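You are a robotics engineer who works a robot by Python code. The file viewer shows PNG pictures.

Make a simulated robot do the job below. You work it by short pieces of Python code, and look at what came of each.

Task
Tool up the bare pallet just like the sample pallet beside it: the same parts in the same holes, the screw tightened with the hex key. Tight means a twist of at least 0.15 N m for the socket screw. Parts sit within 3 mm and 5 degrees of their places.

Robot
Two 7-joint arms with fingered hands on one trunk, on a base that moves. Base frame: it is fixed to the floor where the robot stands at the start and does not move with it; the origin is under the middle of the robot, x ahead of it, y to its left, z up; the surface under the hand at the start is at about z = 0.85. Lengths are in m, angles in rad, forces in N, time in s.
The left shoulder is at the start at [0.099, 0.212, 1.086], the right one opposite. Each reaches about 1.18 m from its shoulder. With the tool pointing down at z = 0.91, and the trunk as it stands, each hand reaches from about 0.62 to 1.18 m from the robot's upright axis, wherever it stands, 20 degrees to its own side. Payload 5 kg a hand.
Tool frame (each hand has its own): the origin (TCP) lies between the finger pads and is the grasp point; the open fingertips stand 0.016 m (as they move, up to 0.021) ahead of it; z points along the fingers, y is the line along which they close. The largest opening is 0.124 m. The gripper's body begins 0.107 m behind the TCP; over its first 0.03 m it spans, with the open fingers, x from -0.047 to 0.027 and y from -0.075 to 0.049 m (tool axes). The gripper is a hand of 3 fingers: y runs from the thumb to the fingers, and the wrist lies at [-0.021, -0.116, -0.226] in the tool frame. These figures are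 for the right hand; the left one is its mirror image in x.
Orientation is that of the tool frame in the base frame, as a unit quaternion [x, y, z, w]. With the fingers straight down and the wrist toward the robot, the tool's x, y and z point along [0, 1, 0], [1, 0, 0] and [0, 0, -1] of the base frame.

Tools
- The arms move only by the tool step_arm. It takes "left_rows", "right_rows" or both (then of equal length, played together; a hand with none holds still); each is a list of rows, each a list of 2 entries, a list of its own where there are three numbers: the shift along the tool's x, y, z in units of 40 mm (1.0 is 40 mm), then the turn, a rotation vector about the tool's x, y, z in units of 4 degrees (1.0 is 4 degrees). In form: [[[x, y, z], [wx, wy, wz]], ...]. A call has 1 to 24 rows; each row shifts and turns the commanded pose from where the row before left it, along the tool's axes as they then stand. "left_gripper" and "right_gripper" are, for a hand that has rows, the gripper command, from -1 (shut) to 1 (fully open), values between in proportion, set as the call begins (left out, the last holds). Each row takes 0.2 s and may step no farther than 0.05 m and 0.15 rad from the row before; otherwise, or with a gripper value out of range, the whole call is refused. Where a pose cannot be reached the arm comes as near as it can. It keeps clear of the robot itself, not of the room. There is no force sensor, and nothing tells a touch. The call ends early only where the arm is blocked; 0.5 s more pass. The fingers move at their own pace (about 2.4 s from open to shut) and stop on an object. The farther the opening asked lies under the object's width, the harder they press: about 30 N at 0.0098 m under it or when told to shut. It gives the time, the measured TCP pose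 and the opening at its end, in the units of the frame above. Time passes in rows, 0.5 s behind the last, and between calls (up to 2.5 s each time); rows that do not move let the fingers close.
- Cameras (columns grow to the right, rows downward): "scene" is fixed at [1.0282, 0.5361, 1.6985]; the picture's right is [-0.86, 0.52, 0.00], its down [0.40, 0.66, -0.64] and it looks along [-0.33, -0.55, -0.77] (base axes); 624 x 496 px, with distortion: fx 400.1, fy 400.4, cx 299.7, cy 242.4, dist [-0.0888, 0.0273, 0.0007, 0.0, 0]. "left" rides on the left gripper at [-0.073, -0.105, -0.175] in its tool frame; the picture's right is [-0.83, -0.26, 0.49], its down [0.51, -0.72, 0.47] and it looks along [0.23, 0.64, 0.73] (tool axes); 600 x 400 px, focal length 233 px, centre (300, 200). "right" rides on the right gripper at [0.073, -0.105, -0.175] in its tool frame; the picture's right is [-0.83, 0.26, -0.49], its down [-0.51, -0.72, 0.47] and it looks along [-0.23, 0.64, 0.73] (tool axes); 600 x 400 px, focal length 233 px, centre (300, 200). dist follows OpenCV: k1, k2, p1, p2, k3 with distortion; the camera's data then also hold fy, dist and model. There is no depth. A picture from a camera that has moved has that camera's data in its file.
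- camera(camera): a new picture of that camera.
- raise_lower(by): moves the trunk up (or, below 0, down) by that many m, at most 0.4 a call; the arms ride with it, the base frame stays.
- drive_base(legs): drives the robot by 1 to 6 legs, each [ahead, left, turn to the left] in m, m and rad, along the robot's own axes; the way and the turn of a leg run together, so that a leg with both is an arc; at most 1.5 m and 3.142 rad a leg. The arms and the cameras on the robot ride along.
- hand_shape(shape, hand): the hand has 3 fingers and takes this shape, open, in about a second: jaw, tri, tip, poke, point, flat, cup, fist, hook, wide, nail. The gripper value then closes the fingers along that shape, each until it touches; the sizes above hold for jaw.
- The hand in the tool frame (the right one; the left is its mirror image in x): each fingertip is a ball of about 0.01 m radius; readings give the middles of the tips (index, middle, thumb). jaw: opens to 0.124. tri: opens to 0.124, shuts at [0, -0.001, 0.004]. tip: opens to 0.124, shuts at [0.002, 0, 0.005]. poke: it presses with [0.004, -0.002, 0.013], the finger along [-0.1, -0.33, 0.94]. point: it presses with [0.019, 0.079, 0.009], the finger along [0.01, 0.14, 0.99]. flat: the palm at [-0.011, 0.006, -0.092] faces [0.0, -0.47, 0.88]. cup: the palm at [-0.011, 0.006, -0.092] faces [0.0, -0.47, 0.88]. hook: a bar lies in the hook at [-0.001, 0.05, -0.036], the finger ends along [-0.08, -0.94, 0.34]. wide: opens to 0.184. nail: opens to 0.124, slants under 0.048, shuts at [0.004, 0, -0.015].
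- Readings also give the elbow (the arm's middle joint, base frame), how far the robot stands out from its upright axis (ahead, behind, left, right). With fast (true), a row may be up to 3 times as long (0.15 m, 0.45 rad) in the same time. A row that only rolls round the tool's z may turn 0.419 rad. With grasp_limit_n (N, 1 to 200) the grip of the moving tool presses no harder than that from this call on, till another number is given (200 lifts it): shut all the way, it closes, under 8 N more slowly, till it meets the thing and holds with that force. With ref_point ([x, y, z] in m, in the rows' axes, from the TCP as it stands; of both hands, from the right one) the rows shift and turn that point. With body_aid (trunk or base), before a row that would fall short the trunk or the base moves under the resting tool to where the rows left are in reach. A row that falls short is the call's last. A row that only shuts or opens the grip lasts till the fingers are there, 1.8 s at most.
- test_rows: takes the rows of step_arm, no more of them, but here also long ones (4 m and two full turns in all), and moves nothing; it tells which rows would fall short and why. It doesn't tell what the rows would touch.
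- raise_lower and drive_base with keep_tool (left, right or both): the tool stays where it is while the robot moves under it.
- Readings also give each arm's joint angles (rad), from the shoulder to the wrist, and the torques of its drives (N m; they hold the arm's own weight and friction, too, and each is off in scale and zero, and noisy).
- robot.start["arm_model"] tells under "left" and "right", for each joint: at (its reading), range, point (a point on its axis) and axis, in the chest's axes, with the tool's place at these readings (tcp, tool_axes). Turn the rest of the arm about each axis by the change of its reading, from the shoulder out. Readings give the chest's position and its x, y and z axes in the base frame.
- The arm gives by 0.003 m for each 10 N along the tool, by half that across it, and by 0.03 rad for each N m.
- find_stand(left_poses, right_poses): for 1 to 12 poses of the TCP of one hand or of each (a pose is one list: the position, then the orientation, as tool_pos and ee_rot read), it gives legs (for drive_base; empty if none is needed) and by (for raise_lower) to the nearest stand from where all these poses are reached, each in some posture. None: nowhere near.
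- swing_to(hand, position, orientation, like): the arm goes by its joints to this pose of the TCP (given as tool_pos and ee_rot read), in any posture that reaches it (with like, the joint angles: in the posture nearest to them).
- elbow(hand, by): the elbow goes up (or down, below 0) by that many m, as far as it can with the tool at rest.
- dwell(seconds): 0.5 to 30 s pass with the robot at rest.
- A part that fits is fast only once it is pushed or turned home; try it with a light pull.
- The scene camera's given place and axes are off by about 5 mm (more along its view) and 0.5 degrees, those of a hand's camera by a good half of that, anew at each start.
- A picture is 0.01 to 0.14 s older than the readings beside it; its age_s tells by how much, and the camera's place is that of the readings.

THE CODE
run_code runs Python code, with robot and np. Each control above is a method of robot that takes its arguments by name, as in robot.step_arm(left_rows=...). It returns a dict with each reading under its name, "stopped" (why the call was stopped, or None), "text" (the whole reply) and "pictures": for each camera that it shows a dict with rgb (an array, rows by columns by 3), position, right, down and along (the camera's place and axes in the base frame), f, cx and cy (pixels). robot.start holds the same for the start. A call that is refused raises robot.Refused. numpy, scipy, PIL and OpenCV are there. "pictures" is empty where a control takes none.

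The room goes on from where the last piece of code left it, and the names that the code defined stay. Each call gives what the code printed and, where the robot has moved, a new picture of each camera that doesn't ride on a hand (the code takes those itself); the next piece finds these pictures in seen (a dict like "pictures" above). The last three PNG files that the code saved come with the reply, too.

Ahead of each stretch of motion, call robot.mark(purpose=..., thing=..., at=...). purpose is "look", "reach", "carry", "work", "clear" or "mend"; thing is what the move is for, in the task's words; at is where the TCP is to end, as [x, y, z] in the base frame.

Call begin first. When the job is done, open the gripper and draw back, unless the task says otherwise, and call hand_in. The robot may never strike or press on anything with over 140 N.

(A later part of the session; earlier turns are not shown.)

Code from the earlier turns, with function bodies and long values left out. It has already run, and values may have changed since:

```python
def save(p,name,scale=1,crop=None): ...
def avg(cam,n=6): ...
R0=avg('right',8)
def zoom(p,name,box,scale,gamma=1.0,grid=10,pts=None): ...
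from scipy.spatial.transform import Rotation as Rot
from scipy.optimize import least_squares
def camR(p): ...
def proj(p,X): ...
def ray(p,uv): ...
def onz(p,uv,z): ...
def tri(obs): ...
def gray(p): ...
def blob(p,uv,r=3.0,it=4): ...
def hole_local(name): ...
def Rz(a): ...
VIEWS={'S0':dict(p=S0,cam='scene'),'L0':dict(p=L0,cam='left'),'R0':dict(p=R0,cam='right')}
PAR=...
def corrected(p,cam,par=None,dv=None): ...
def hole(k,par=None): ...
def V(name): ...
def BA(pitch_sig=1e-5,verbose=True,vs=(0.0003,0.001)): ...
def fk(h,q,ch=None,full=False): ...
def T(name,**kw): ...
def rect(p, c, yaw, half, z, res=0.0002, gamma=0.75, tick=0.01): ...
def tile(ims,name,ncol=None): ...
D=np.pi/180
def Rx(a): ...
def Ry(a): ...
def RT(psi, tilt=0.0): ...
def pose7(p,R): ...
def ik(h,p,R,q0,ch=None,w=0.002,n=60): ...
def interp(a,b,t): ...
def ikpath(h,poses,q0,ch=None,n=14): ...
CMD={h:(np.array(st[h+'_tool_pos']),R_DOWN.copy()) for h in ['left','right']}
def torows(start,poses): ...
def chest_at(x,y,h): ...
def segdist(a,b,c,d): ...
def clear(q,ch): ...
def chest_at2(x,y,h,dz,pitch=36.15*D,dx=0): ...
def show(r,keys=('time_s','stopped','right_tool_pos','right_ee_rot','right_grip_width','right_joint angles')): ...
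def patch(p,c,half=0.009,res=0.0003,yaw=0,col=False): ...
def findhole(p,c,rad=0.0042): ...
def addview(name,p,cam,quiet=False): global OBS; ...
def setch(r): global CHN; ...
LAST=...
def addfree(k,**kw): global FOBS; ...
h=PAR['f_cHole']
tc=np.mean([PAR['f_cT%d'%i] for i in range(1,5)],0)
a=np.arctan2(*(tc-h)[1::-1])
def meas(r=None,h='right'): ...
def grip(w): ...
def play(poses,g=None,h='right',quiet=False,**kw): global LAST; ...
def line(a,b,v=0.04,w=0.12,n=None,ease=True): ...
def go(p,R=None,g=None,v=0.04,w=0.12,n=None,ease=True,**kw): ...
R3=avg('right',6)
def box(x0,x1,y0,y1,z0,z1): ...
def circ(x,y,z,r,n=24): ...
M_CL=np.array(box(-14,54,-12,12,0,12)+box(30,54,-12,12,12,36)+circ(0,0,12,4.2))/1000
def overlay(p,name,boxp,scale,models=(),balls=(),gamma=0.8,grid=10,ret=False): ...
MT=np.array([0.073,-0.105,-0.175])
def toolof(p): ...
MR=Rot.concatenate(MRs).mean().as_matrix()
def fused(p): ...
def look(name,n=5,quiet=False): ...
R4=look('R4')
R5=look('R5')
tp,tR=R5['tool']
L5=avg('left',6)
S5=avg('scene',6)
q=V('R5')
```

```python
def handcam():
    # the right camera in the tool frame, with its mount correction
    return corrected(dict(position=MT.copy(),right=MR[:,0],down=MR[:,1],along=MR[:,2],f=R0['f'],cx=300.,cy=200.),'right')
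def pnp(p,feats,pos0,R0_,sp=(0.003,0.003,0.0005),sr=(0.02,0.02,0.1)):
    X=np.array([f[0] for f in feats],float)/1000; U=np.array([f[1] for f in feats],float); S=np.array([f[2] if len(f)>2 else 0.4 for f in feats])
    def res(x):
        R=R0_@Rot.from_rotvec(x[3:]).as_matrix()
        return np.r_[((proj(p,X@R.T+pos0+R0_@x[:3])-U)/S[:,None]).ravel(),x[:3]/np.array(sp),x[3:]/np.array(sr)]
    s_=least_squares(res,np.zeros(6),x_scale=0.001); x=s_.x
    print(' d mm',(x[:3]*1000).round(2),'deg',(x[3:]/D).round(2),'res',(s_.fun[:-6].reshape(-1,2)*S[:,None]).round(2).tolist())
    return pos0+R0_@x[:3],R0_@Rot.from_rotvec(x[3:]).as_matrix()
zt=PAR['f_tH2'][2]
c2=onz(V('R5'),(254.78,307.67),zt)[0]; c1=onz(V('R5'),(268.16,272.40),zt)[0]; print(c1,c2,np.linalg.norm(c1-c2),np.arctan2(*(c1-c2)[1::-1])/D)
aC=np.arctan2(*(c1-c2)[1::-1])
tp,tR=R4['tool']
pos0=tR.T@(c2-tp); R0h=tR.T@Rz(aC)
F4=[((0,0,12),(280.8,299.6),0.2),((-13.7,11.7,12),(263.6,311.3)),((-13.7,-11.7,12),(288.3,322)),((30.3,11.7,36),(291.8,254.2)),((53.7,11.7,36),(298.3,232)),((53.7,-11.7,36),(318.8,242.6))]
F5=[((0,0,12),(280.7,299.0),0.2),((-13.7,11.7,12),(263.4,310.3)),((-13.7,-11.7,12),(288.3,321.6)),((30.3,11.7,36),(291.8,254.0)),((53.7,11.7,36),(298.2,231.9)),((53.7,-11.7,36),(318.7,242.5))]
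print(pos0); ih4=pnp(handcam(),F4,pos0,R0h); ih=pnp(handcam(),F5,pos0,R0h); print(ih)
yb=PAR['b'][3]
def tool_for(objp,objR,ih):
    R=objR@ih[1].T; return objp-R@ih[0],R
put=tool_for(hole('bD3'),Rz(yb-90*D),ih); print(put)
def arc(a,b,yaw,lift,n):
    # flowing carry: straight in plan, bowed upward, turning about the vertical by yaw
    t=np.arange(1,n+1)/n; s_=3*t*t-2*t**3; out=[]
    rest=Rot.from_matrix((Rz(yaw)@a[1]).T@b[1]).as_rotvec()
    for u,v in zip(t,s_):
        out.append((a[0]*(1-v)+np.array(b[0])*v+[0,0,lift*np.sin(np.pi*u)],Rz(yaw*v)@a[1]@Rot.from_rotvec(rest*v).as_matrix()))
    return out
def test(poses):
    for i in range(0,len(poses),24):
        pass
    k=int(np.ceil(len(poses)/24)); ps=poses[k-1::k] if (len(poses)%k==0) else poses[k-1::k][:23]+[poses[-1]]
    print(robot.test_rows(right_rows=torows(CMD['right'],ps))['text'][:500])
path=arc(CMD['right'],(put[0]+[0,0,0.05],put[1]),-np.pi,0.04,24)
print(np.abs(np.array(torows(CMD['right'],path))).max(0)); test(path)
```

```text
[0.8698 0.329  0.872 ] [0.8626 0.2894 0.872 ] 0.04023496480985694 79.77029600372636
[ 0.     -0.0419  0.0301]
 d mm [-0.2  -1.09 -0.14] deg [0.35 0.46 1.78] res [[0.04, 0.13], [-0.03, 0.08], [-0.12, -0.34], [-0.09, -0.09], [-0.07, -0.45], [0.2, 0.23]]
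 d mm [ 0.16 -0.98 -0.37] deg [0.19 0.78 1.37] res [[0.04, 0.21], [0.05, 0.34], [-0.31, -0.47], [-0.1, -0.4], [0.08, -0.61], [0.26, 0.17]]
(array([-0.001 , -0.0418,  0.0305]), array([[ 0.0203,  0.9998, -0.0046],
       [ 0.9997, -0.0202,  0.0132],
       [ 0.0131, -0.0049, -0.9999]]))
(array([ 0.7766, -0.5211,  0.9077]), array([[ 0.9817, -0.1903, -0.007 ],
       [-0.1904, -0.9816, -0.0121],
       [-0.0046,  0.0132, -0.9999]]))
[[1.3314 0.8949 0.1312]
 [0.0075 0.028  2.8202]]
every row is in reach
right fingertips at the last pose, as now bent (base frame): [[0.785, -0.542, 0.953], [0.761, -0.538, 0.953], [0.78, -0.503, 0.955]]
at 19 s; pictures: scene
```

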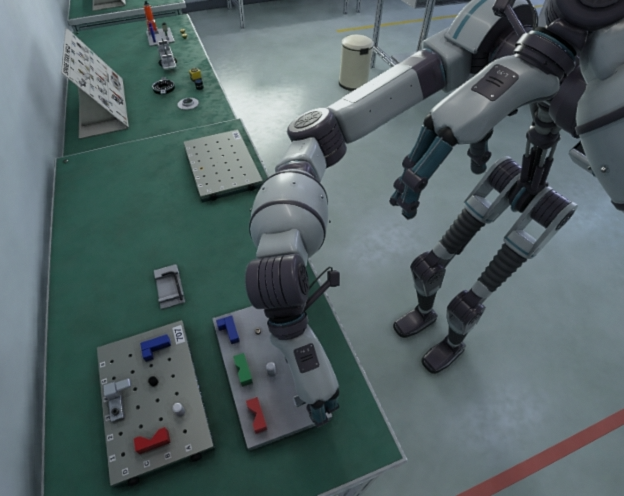

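```python
def trap(n,ramp):
    v=np.minimum(1,np.minimum(np.arange(n)+0.7,n-0.3-np.arange(n))/ramp); return np.cumsum(v)/v.sum()
def arc(a,b,yaw,lift,n=None,ramp=2.5):
    rest=Rot.from_matrix((Rz(yaw)@a[1]).T@b[1]).as_rotvec()
    for m in ([n] if n else range(3,80)):
        out=[(a[0]*(1-v)+np.array(b[0])*v+[0,0,lift*np.sin(np.pi*v)**0.8 if v<1-1e-9 else 0],Rz(yaw*v)@a[1]@Rot.from_rotvec(rest*v).as_matrix()) for v in trap(m,ramp)]
        rw=np.linalg.norm(np.array(torows(a,out)),axis=2).max(0)
        if rw[0]<1.2 and rw[1]<2.12: break
    return out
path=arc(CMD['right'],(put[0]+[0,0,0.05],put[1]),-np.pi,0.04); print(len(path))
r=play(path)
R6=look('R6'); save(R6,'r.png',2)
S6=avg('scene',8); zoom(S6,'c.png',(170,110,275,210),9)
```

```text
24
t 24.2 pos [ 0.7745 -0.5216  0.9555] err mm [-2.1 -0.5 -2.2] rot err [0.0031 0.0039 0.0011] w 0.0178
  q [1.412, 1.1, -0.991, 1.485, 0.717, -1.909, 1.946] tau [34.45, 17.38, 19.85, 4.74, -1.34, -0.36, 0.01] tips [[0.0118, 0.0194, 0.0053], [-0.0123, 0.0191, 0.0049], [0.0009, -0.0187, 0.0029]]
R6 7 bA3 bA4 bB2 bB3 bC2 bC3 bD2 r 0.004
at 24 s; pictures: scene, r.png, c.png
```

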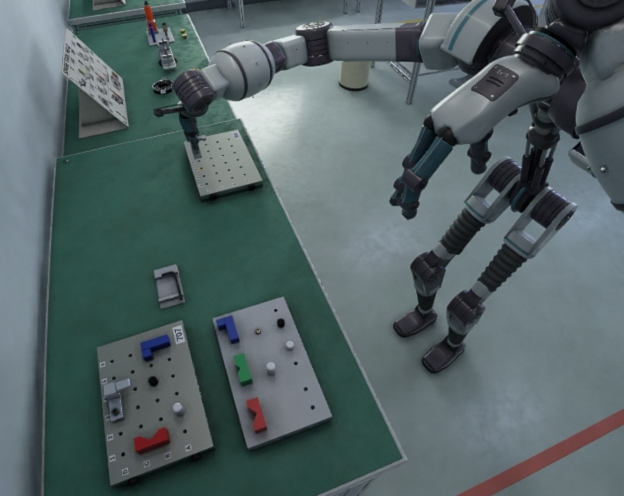

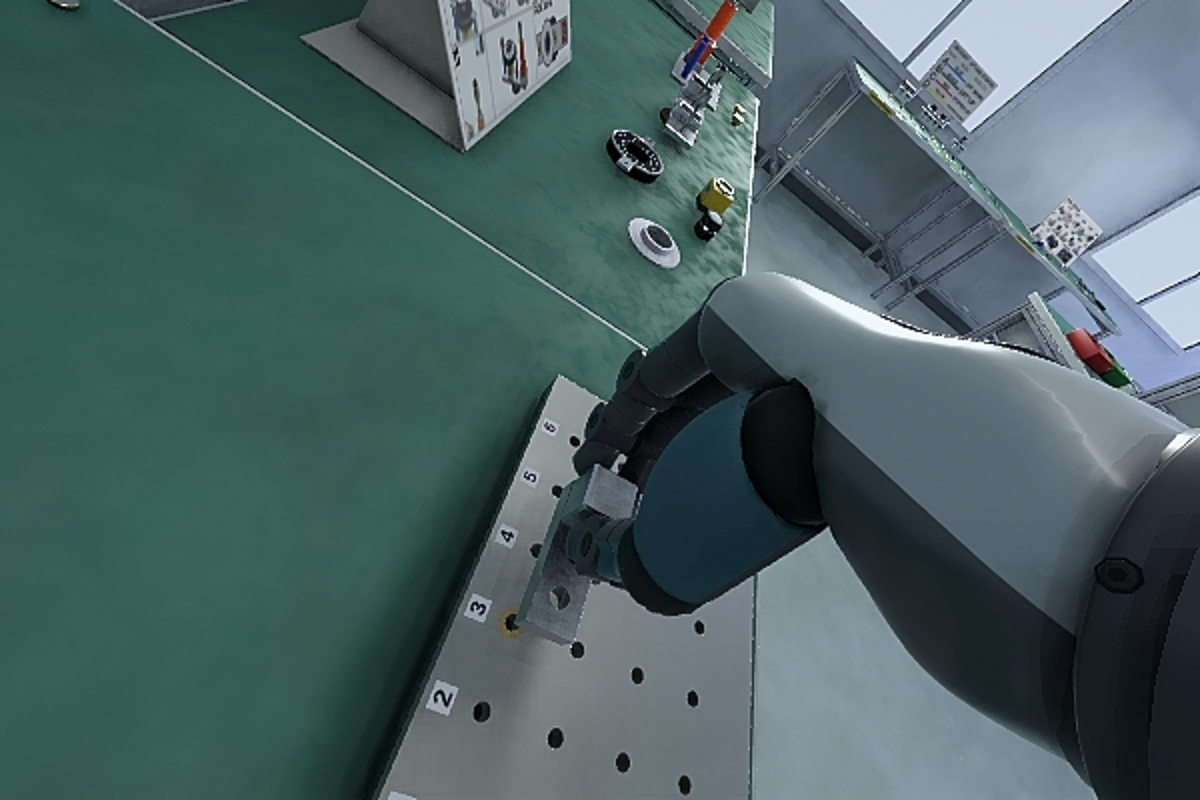

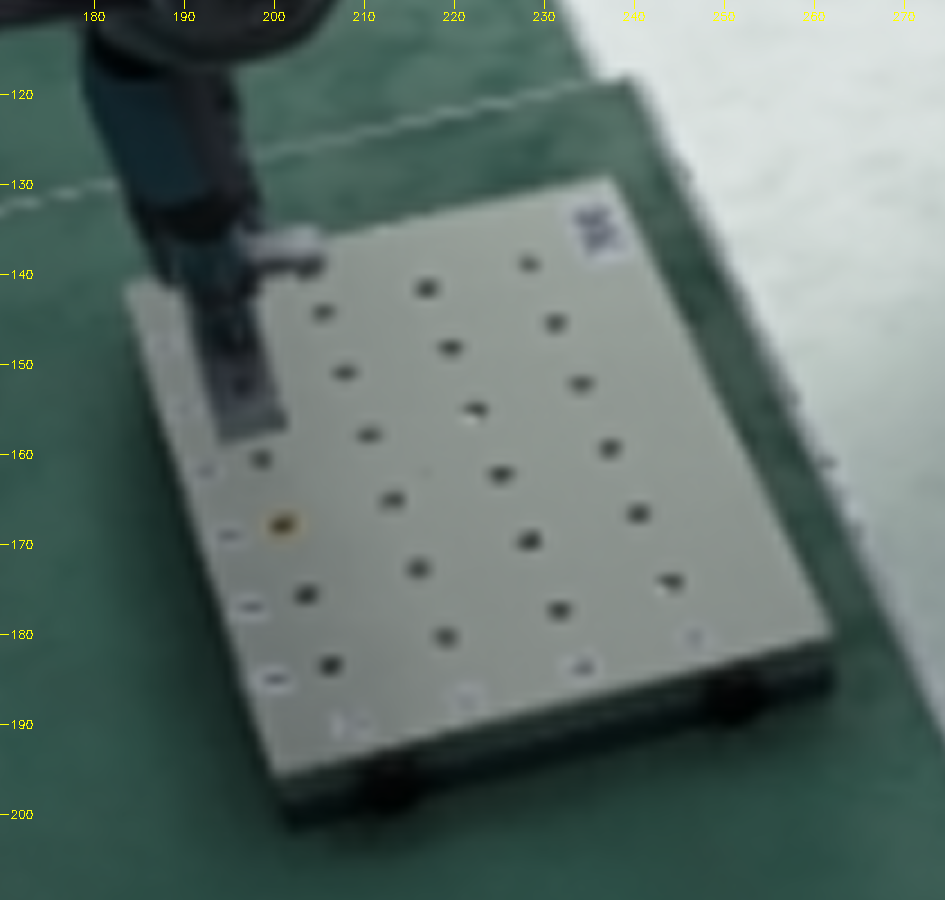

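```python
zoom(R6,'a.png',(228,195,330,335),8,0.75,10)
print('cam reading tool',toolof(robot.camera(camera='right')['pictures']['right'])[0],CMD['right'][0])
d=BA(vs=(0.0007,0.002))
print(PAR['v_R6'],d['R6'].round(2).tolist())
def truetool(name):
    q=V(name); hc=handcam(); R=camR(q)@camR(hc).T; return q['position']-R@hc['position'],R
def rel(name,ih,objp,objR):
    tp,tR=truetool(name); p=tp+tR@ih[0]; R=tR@ih[1]
    print('tool by picture',tp,'minus cmd',((tp-CMD['right'][0])*1000).round(2),Rot.from_matrix(tR@CMD['right'][1].T).as_rotvec().round(4))
    print('part minus place mm',((p-objp)*1000).round(2),'deg',(Rot.from_matrix(R@objR.T).as_rotvec()/D).round(2)); return p,R
yb=PAR['b'][3]
rel('R6',ih,hole('bD3'),Rz(yb-90*D));
```

```text
cam reading tool [ 0.7747 -0.52    0.9568] [ 0.7766 -0.5211  0.9577]
scene [ 0.0016  0.0007  0.0037  0.0029  0.0001 -0.0066] +- [0.0022 0.0018 0.0021 0.0009 0.0021 0.002 ]
left [ 0.0005 -0.0007  0.0002 -0.0018  0.0021  0.001 ] +- [0.0017 0.0016 0.002  0.0023 0.0023 0.0021]
right [-0.0022 -0.0031 -0.0006 -0.0014  0.0039  0.0029] +- [0.0013 0.0012 0.0018 0.0017 0.0019 0.0016]
b [ 0.7197 -0.4884  0.8774 -0.1707] +- [0.0007 0.0005 0.0024 0.0018]
s [ 1.1523  0.1359  0.8773 -0.1573] +- [0.0008 0.0008 0.0024 0.002 ]
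pitch [0.04] +- [0.]
f_tH1 [0.8247 0.0932 0.8728] +- [0.0006 0.0006 0.0024]
f_tH2 [0.8505 0.2306 0.8728] +- [0.0007 0.0006 0.0024]
f_cHole [0.8612 0.2897 0.8849] +- [0.0008 0.0006 0.0025]
f_cB1 [0.8466 0.278  0.8856] +- [0.0008 0.0007 0.0025]
f_cB2 [0.8707 0.2736 0.8847] +- [0.0008 0.0007 0.0025]
f_cT1 [0.8551 0.3215 0.908 ] +- [0.0008 0.0007 0.0025]
f_cT2 [0.8783 0.3178 0.9086] +- [0.0009 0.0007 0.0025]
f_cT3 [0.8593 0.3439 0.908 ] +- [0.0009 0.0008 0.0025]
f_cT4 [0.8818 0.3401 0.9086] +- [0.0009 0.0008 0.0025]
f_cA1 [0.9064 0.3157 0.9076] +- [0.0009 0.0007 0.0025]
f_cA2 [0.9093 0.3323 0.9074] +- [0.0009 0.0008 0.0025]
f_tC1 [0.8674 0.3283 0.8758] +- [0.0024 0.002  0.0064]
f_tC2 [0.8612 0.2897 0.873 ] +- [0.0027 0.0015 0.0077]
{'S0': 0.1, 'R0': 0.12, 'L0': 0.11, 'R1': 0.14, 'L1': 0.09, 'R2': 0.15, 'R3': 0.08, 'R4': 0.0, 'R5': 0.01, 'L5': 0.03, 'R6': 0.05}
[-0.0006 -0.0004  0.0001  0.0004 -0.0001  0.0016] [[0.02, 0.01], [0.07, 0.12], [-0.03, 0.0], [-0.0, -0.1], [-0.04, -0.02], [-0.02, 0.04], [-0.02, -0.05]]
tool by picture [ 0.7753 -0.5212  0.9559] minus cmd [-1.32 -0.14 -1.77] [ 0.0014  0.0031 -0.0002]
part minus place mm [-0.3  -1.53 47.51] deg [ 0.08  0.18 -0.05]
at 24 s; pictures: a.png
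```

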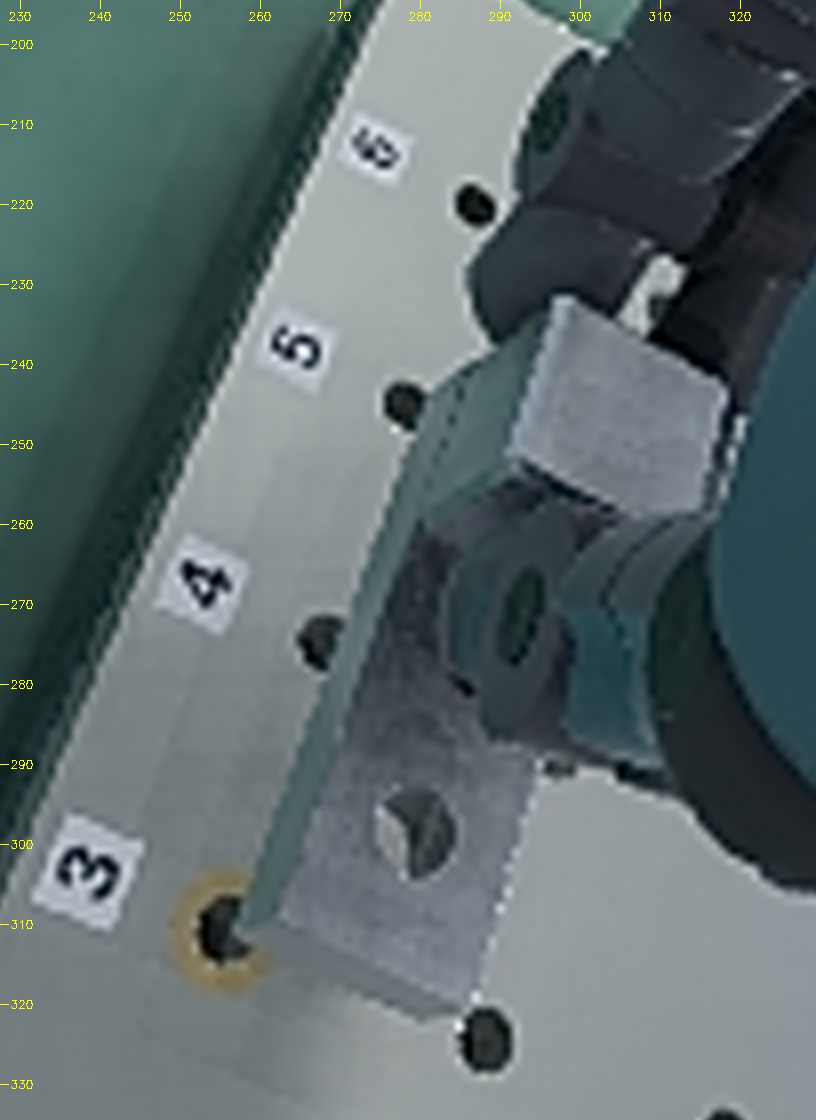

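```python
from scipy.ndimage import map_coordinates
def edgefit(p,edges,pos0,R0_,sp=(0.003,0.003,0.0007),sr=(0.03,0.03,0.1),rng=(2.5,1.5,1.2),verbose=True,thr=4):
    # edges: list of (a,b) in mm; p: camera with rgb
    A=np.asarray(p['rgb'],float); A=255*(np.clip(A,0,255)/255)**0.8
    pts=[];tan=[];idx=[]
    for i,(a_,b_) in enumerate(edges):
        a_,b_=np.array(a_,float),np.array(b_,float); L=np.linalg.norm(b_-a_); n=max(1,int(L/1.0))
        for t in (np.arange(n)+0.5)/n: pts.append(a_+(b_-a_)*t); tan.append((b_-a_)/L); idx.append(i)
    pts=np.array(pts)/1000; tan=np.array(tan)/1000; idx=np.array(idx); x=np.zeros(6)
    pose=lambda x:(pos0+R0_@x[:3],R0_@Rot.from_rotvec(x[3:]).as_matrix())
    for rg in rng:
        P_,R=pose(x); u=proj(p,pts@R.T+P_); t=proj(p,(pts+tan*0.3)@R.T+P_)-u; t/=np.linalg.norm(t,axis=1)[:,None]; nn=np.c_[-t[:,1],t[:,0]]
        o=np.arange(-rg-0.5,rg+0.51,0.1); prof=0
        for sft in (-0.7,0,0.7):
            Q=u[:,None]+o[None,:,None]*nn[:,None]+sft*t[:,None]
            prof=prof+np.stack([map_coordinates(A[...,c],[Q[...,1],Q[...,0]],order=3,mode='nearest') for c in range(3)],-1)/3
        g=np.linalg.norm(prof[:,10:]-prof[:,:-10],axis=2); oo=o[5:-5]
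        j=g.argmax(1); gm=g.max(1); ok=(j>0)&(j<len(oo)-1)&(gm>thr)
        tgt_=u+oo[j][:,None]*nn; w=np.clip(gm/25,0,1)*ok
        def res(x):
            P_,R=pose(x); e=((proj(p,pts@R.T+P_)-tgt_)*nn).sum(1)
            return np.r_[e*w/0.5,x[:3]/np.array(sp),x[3:]/np.array(sr)]
        s_=least_squares(res,x,x_scale=0.001,loss='soft_l1',f_scale=0.8); x=s_.x
    P_,R=pose(x); e=((proj(p,pts@R.T+P_)-tgt_)*nn).sum(1)
    if verbose:
        sd=np.sqrt(np.diag(np.linalg.pinv(s_.jac.T@s_.jac)))
        print(' d mm',(x[:3]*1000).round(2),'deg',(x[3:]/D).round(2),'sd',(sd[:3]*1000).round(2),(sd[3:]/D).round(2),'ok %d/%d'%(ok.sum(),len(ok)),'rms %.2f'%np.sqrt((e[ok]**2).mean()))
        if len(edges)<30 or verbose>1: print('  per edge',[round(float(np.median(e[(idx==i)&ok])),2) if ((idx==i)&ok).any() else None for i in range(len(edges))][:14])
    return P_,R
def hc_img(p):
    q=handcam(); q['rgb']=p['rgb']; return q
b=0.25
E_CL=[((-12,12-b,b),(50,12-b,b)),((-14+b,10,b),(-14+b,-10,b)),((-12,-12+b,12-b),(8,-12+b,12-b)),((54-b,12-b,3),(54-b,12-b,33)),((54-b,10,36-b),(54-b,-10,36-b)),((-12,12-b,12-b),(20,12-b,12-b)),((-14+b,10,12-b),(-14+b,-10,12-b)),((32,12-b,36-b),(52,12-b,36-b))]+circ(0,0,12,4.2,24)
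zt=PAR['f_tH2'][2]
c2=onz(V('R5'),(254.78,307.67),zt)[0]; c1=onz(V('R5'),(268.16,272.40),zt)[0]; aC=np.arctan2(*(c1-c2)[1::-1])
tp,tR=truetool('R4'); pos0=tR.T@(c2-tp); R0h=tR.T@Rz(aC); print(pos0)
ih4=edgefit(hc_img(R4),E_CL,pos0,R0h,verbose=2)
ih5=edgefit(hc_img(R5),E_CL,pos0,R0h,verbose=2)
ih6=edgefit(hc_img(R6),E_CL,pos0,R0h,verbose=2)
tile([overlay(hc_img(p_),'',(250,222,325,330),7,[(np.array(E_CL)/1000,*i_)],ret=True) for p_,i_ in [(R4,ih4),(R5,ih5),(R6,ih6)]],'a.png')
p_,R_=rel('R6',ih6,hole('bD3'),Rz(yb-90*D)); print('dowel',(p_+R_@[0.04,0,-0.008]-hole('bD4'))*1000)
```

```text
[ 0.0015 -0.0417  0.0293]
 d mm [-0.35 -1.68 -0.7 ] deg [-1.    0.11  1.55] sd [0.17 0.15 0.39] [0.23 0.47 0.19] ok 245/248 rms 0.29
  per edge [0.01, 0.03, -0.37, 0.19, -0.29, 0.23, -0.02, -0.04, -0.59, -0.89, -0.39, -0.19, -0.19, -0.29]
 d mm [-0.45 -1.18 -0.35] deg [-0.39  1.97  1.04] sd [0.18 0.18 0.39] [0.26 0.64 0.26] ok 236/248 rms 0.46
  per edge [0.09, 0.0, -0.33, -0.02, -0.09, -0.59, 0.32, 0.08, -0.51, -0.52, -0.52, -0.62, -0.62, -0.71]
 d mm [-0.29  0.13 -0.63] deg [-0.11  1.66  0.23] sd [0.2  0.16 0.42] [0.26 0.52 0.21] ok 242/248 rms 0.34
  per edge [0.1, -0.0, 0.1, -0.3, -0.0, -0.2, 0.01, 0.31, -0.4, -0.2, -0.2, -0.3, -0.3, None]
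tool by picture [ 0.7753 -0.5212  0.9559] minus cmd [-1.32 -0.14 -1.77] [ 0.0014  0.0031 -0.0002]
part minus place mm [ 2.27 -1.77 48.  ] deg [ 0.98  0.3  -1.19]
dowel [ 1.4167 -1.4834 39.3642]
at 24 s; pictures: a.png
```

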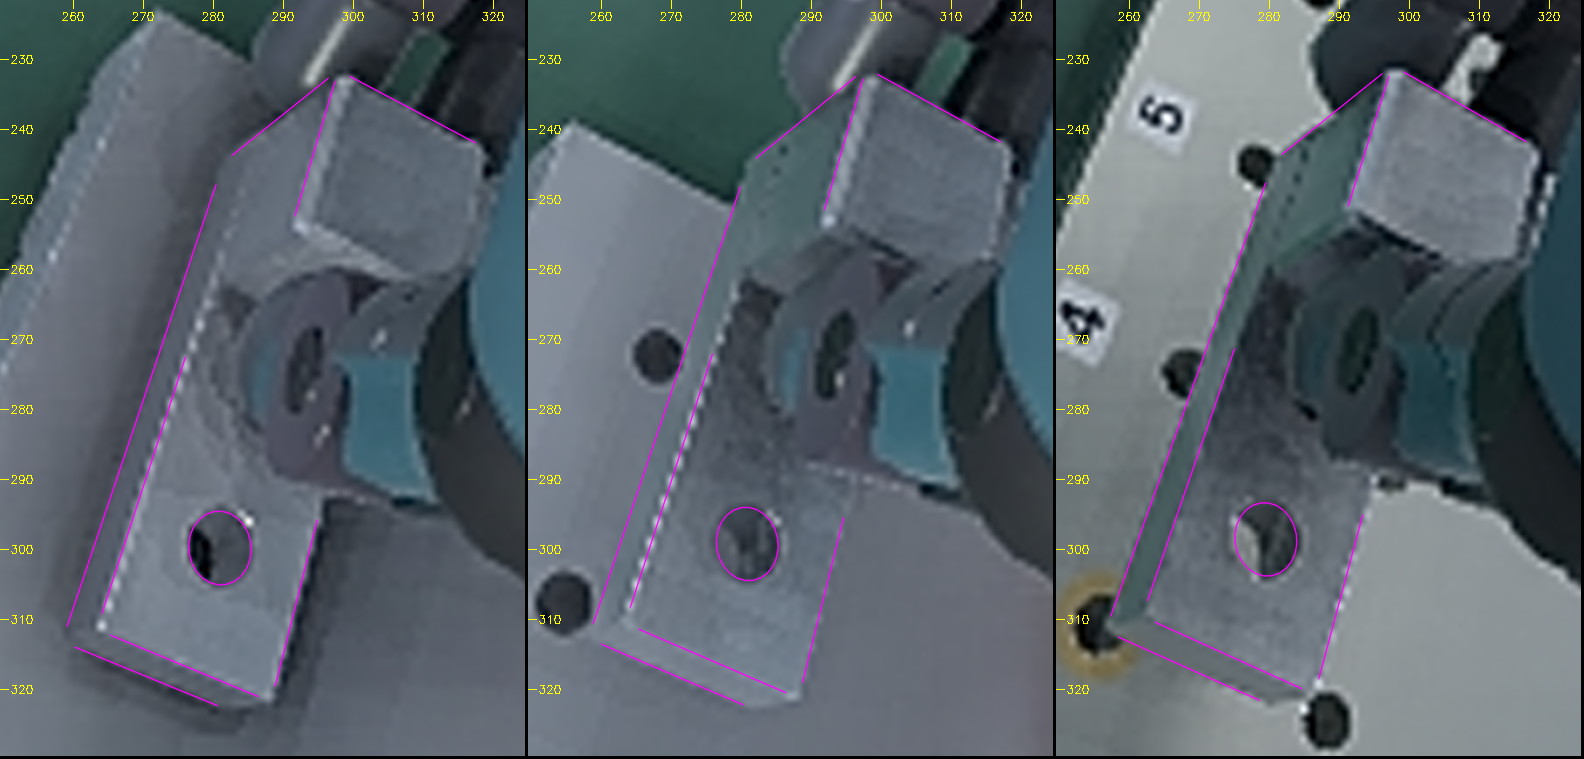

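```python
def correct(name,ih,objp,objR,ref=np.zeros(3),tiltgain=1.0):
    # the command that brings the held part to (objp,objR), keeping the tracking error seen in view name
    tp,tR=truetool(name); R=tR@ih[1]
    w=Rot.from_matrix(objR@R.T).as_rotvec(); w[:2]*=tiltgain
    dR=Rot.from_rotvec(w).as_matrix(); tR2=dR@tR
    tp2=objp+objR@ref-tR2@(ih[0]+ih[1]@ref)
    return CMD['right'][0]+(tp2-tp),dR@CMD['right'][1]
oR=Rz(yb-90*D)
c=correct('R6',ih6,hole('bD3')+[0,0,0.020],oR,np.array([0.04,0,-0.005]),0.7); print(c)
r=go(*c,n=6)
R7=look('R7'); d=BA(vs=(0.0008,0.002),verbose=False); print(PAR['right'],PAR['b'])
ih7=edgefit(hc_img(R7),E_CL,pos0,R0h,verbose=2)
p_,R_=rel('R7',ih7,hole('bD3'),oR); print('dowel',(p_+R_@[0.04,0,-0.008]-hole('bD4'))*1000)
tp,tR=truetool('R7')
overlay(V('R7'),'a.png',(235,200,335,335),8,[(np.array(E_CL)/1000,p_,R_),(np.array(circ(0,0,0,4)+circ(40,0,0,4))/1000,hole('bD3'),oR)])
S7=avg('scene',8); zoom(S7,'c.png',(175,130,225,185),16)
```

```text
(array([ 0.775 , -0.5192,  0.9304]), array([[ 0.9854, -0.1701, -0.003 ],
       [-0.1701, -0.9851, -0.0242],
       [ 0.0012,  0.0243, -0.9997]]))
t 25.8 pos [ 0.7763 -0.5193  0.9308] err mm [ 1.3 -0.1  0.4] rot err [-0.0039 -0.0025  0.0007] w 0.0178
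  q [1.375, 1.093, -0.998, 1.489, 0.691, -1.871, 1.963] tau [34.3, 18.43, 20.63, 4.47, -1.26, -0.25, -0.05] tips [[0.0118, 0.0194, 0.0053], [-0.0123, 0.0191, 0.0049], [0.0009, -0.0187, 0.0029]]
R7 7 bA3 bA4 bB2 bB3 bC2 bC3 bD2 r 0.0039
[-0.0022 -0.0031 -0.0006 -0.0014  0.0041  0.0032] [ 0.7196 -0.4883  0.8774 -0.1703]
 d mm [-0.43  0.34 -0.38] deg [-0.45  1.67 -0.06] sd [0.22 0.17 0.44] [0.26 0.56 0.21] ok 241/248 rms 0.35
  per edge [0.09, -0.11, 0.1, -0.2, -0.03, -0.2, 0.04, 0.21, -0.58, -0.58, -0.28, -0.19, -0.09, 0.11]
tool by picture [ 0.7758 -0.5192  0.9307] minus cmd [ 0.74 -0.    0.36] [-0.0038 -0.0012 -0.0014]
part minus place mm [ 2.59 -0.01 22.43] deg [ 0.07  0.18 -0.36]
dowel [ 2.3007  0.0484 14.3997]
at 26 s; pictures: scene, a.png, c.png
```

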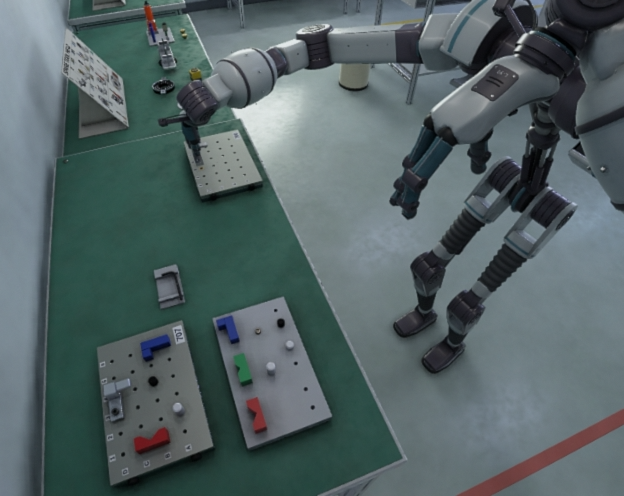

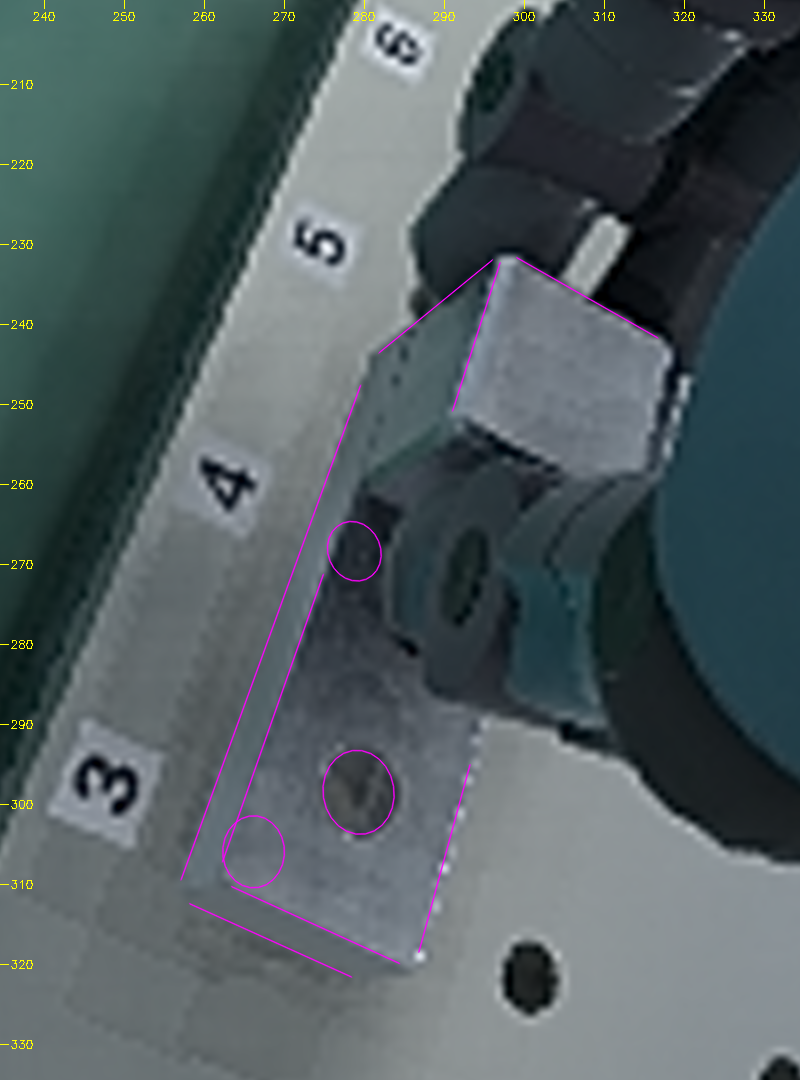

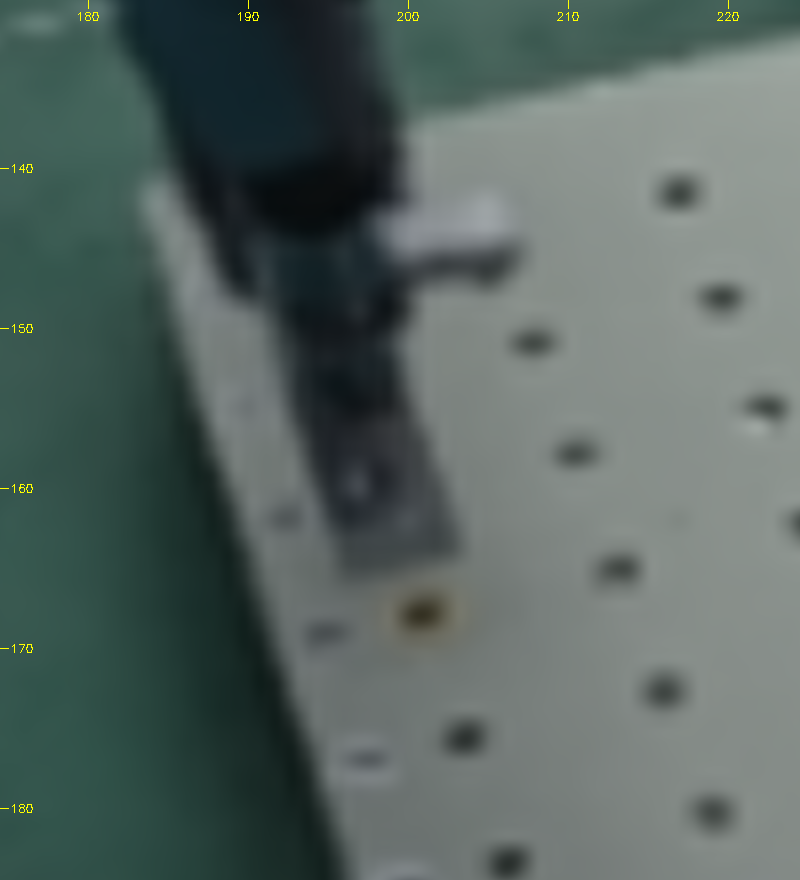

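```python
def step_clamp(prev,ihp,z,name,n=4,tg=0.0):
    c=correct(prev,ihp,hole('bD3')+[0,0,z],Rz(PAR['b'][3]-90*D),np.array([0.04,0,-0.005]),tg)
    r=go(*c,n=n)
    p=look(name); BA(vs=(0.0008,0.002),verbose=False)
    i_=edgefit(hc_img(p),E_CL,pos0,R0h,verbose=1)
    p_,R_=rel(name,i_,hole('bD3'),Rz(PAR['b'][3]-90*D)); print('dowel',(p_+R_@[0.04,0,-0.008]-hole('bD4'))*1000)
    overlay(V(name),'a.png',(235,200,335,335),7,[(np.array(E_CL)/1000,p_,R_),(np.array(circ(0,0,0,4)+circ(40,0,0,4))/1000,hole('bD3'),oR)])
    return i_
ih8=step_clamp('R7',ih7,0.015,'R8')
```

```text
t 27.1 pos [ 0.7736 -0.5193  0.9226] err mm [ 0.9 -0.1 -0.4] rot err [ 0.0004  0.0011 -0.0018] w 0.0166
  q [1.368, 1.098, -1.014, 1.489, 0.7, -1.85, 1.969] tau [33.45, 19.03, 20.16, 4.67, -1.35, -0.25, 0.02] tips [[0.0138, 0.019, 0.0053], [-0.0125, 0.0183, 0.0057], [0.0009, -0.0187, 0.0029]]
R8 7 bA3 bA4 bB2 bB3 bC2 bC3 bD2 r 0.004
 d mm [-0.9   0.51  0.24] deg [-0.09  2.08  0.21] sd [0.2  0.16 0.41] [0.26 0.52 0.21] ok 240/248 rms 0.39
tool by picture [ 0.7736 -0.5192  0.923 ] minus cmd [0.88 0.   0.06] [-0.0001 -0.0001 -0.0004]
part minus place mm [ 0.39  0.53 15.49] deg [ 0.63 -0.17  0.34]
dowel [0.6484 0.5821 7.0348]
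at 27 s; pictures: scene, a.png
```

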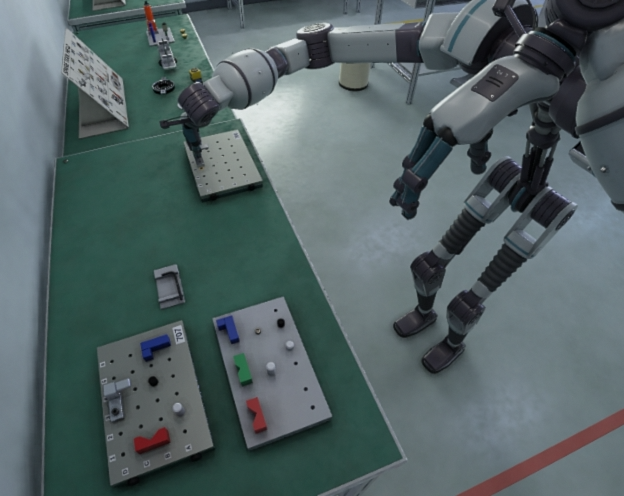

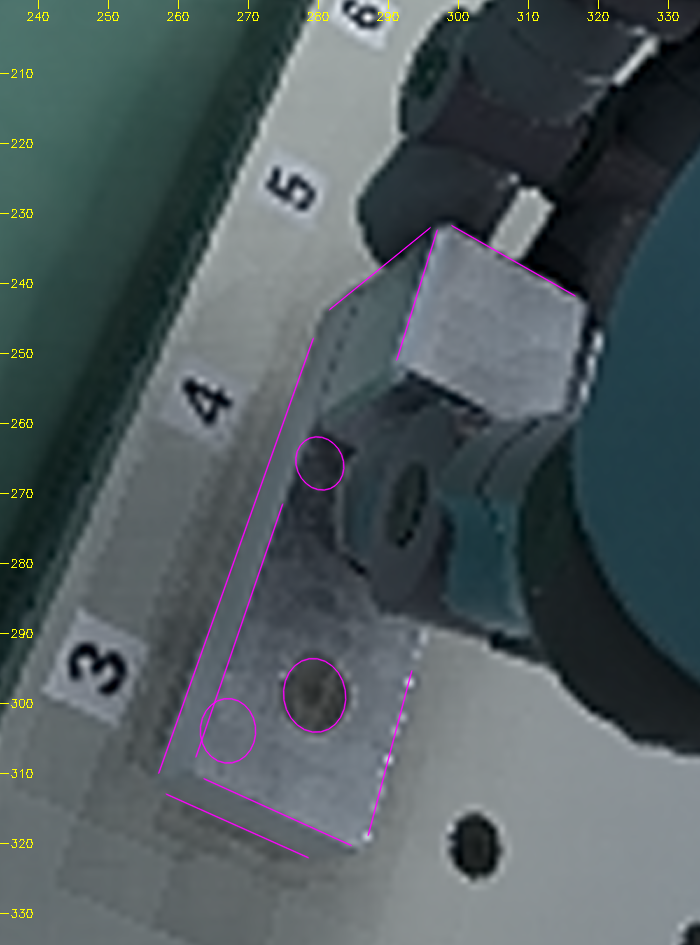

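```python
def step_clamp(prev,ihp,z,name,n=4,tg=0.0,gain=1.0,**kw):
    c=correct(prev,ihp,hole('bD3')+[0,0,z],Rz(PAR['b'][3]-90*D),np.array([0.04,0,-0.005]),tg)
    c[0][:2]=CMD['right'][0][:2]+gain*(c[0][:2]-CMD['right'][0][:2])
    r=go(*c,n=n,**kw)
    p=look(name); BA(vs=(0.0008,0.002),verbose=False)
    i_=edgefit(hc_img(p),E_CL,pos0,R0h,verbose=1)
    p_,R_=rel(name,i_,hole('bD3'),Rz(PAR['b'][3]-90*D)); print('dowel',(p_+R_@[0.04,0,-0.008]-hole('bD4'))*1000)
    overlay(V(name),'a.png',(235,200,335,335),7,[(np.array(E_CL)/1000,p_,R_),(np.array(circ(0,0,0,4)+circ(40,0,0,4))/1000,hole('bD3'),oR)])
    return i_
ih9=step_clamp('R8',ih8,0.007,'R9',gain=0.8,grasp_limit_n=18)
```

```text
t 28.3 pos [ 0.774  -0.5203  0.9147] err mm [ 1.8 -0.6 -0.2] rot err [-0.0018 -0.0008 -0.0021] w 0.0186
  q [1.36, 1.091, -1.014, 1.478, 0.696, -1.843, 1.979] tau [31.82, 18.33, 18.5, 4.03, -1.09, -0.33, -0.06] tips [[0.0131, 0.0177, 0.004], [-0.013, 0.017, 0.004], [0.0009, -0.0187, 0.0029]]
R9 7 bA3 bA4 bB2 bB3 bC2 bC3 bD2 r 0.004
 d mm [ 0.43 -1.19 -0.68] deg [-1.09 -1.5   4.45] sd [0.25 0.23 0.57] [0.36 0.77 0.29] ok 193/248 rms 0.57
tool by picture [ 0.7736 -0.5194  0.9154] minus cmd [1.41 0.25 0.51] [-0.0008 -0.0004 -0.0031]
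part minus place mm [-0.98 -0.7   7.  ] deg [-2.76  1.46  4.07]
dowel [ 1.6782 -1.4271  1.0557]
at 28 s; pictures: scene, a.png
```

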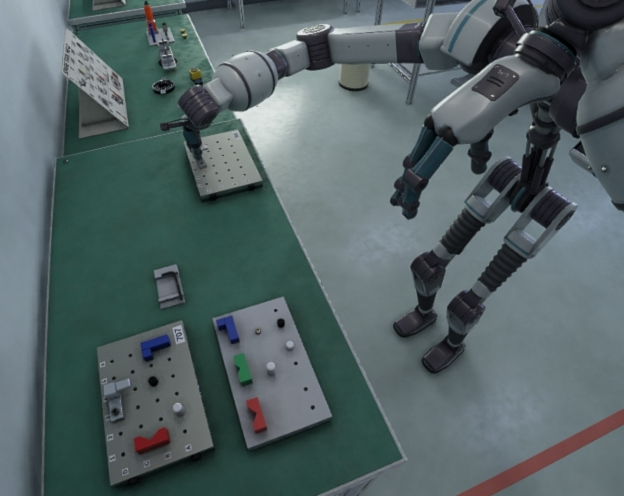

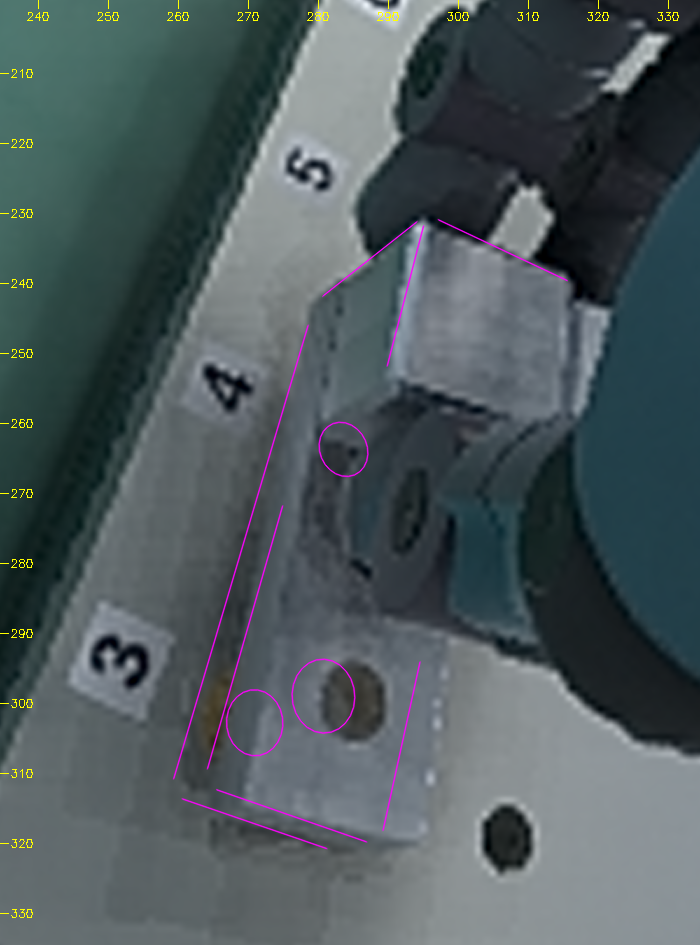

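```python
F9=[((0,0,12),(285.0,299.7),0.3),((-13.7,11.7,12),(269.3,313.0)),((-13.7,-11.7,12),(295.6,319)),((30.3,11.7,36),(290.2,253.7)),((53.7,11.7,36),(294.2,231.2)),((53.7,-11.7,36),(315.5,239.5))]
i0=pnp(handcam(),F9,pos0,R0h,sp=(0.01,0.01,0.001),sr=(0.1,0.1,0.3))
ih9=edgefit(hc_img(R9:=VIEWS['R9']['p']),E_CL,*i0,sp=(0.003,0.003,0.001),sr=(0.1,0.1,0.1),verbose=2)
p_,R_=rel('R9',ih9,hole('bD3'),oR); print('dowel',(p_+R_@[0.04,0,-0.008]-hole('bD4'))*1000, (p_+R_@[0.04,0,0]-hole('bD4'))*1000)
overlay(V('R9'),'a.png',(245,205,335,330),9,[(np.array(E_CL)/1000,p_,R_)])
S9=avg('scene',8); overlay(corrected(S9,'scene'),'c.png',(180,135,220,180),20,[(M_CL,p_,R_)])
zoom(S9,'b.png',(180,135,220,180),20)
```

```text
d mm [ 0.85 -6.11 -1.51] deg [-2.93  3.47  7.57] res [[0.21, -0.17], [0.36, 0.01], [-0.58, 0.86], [0.1, -0.23], [-0.23, -0.33], [0.05, -0.17]]
 d mm [ 0.68  0.14 -0.3 ] deg [ 0.37 -4.97  2.07] sd [0.18 0.14 0.34] [0.27 0.56 0.23] ok 241/248 rms 0.34
  per edge [0.08, 0.02, 0.04, -0.3, 0.01, -0.2, 0.01, 0.19, -0.81, -0.81, -0.71, -0.7, -0.3, -0.2]
tool by picture [ 0.7736 -0.5194  0.9154] minus cmd [1.41 0.25 0.51] [-0.0008 -0.0004 -0.0031]
part minus place mm [-5.8  -0.95  5.83] deg [-2.49  2.58  9.38]
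dowel [ 0.4159 -1.8596 -0.269 ] [ 0.7458 -1.484   7.7153]
at 28 s; pictures: a.png, c.png, b.png
```

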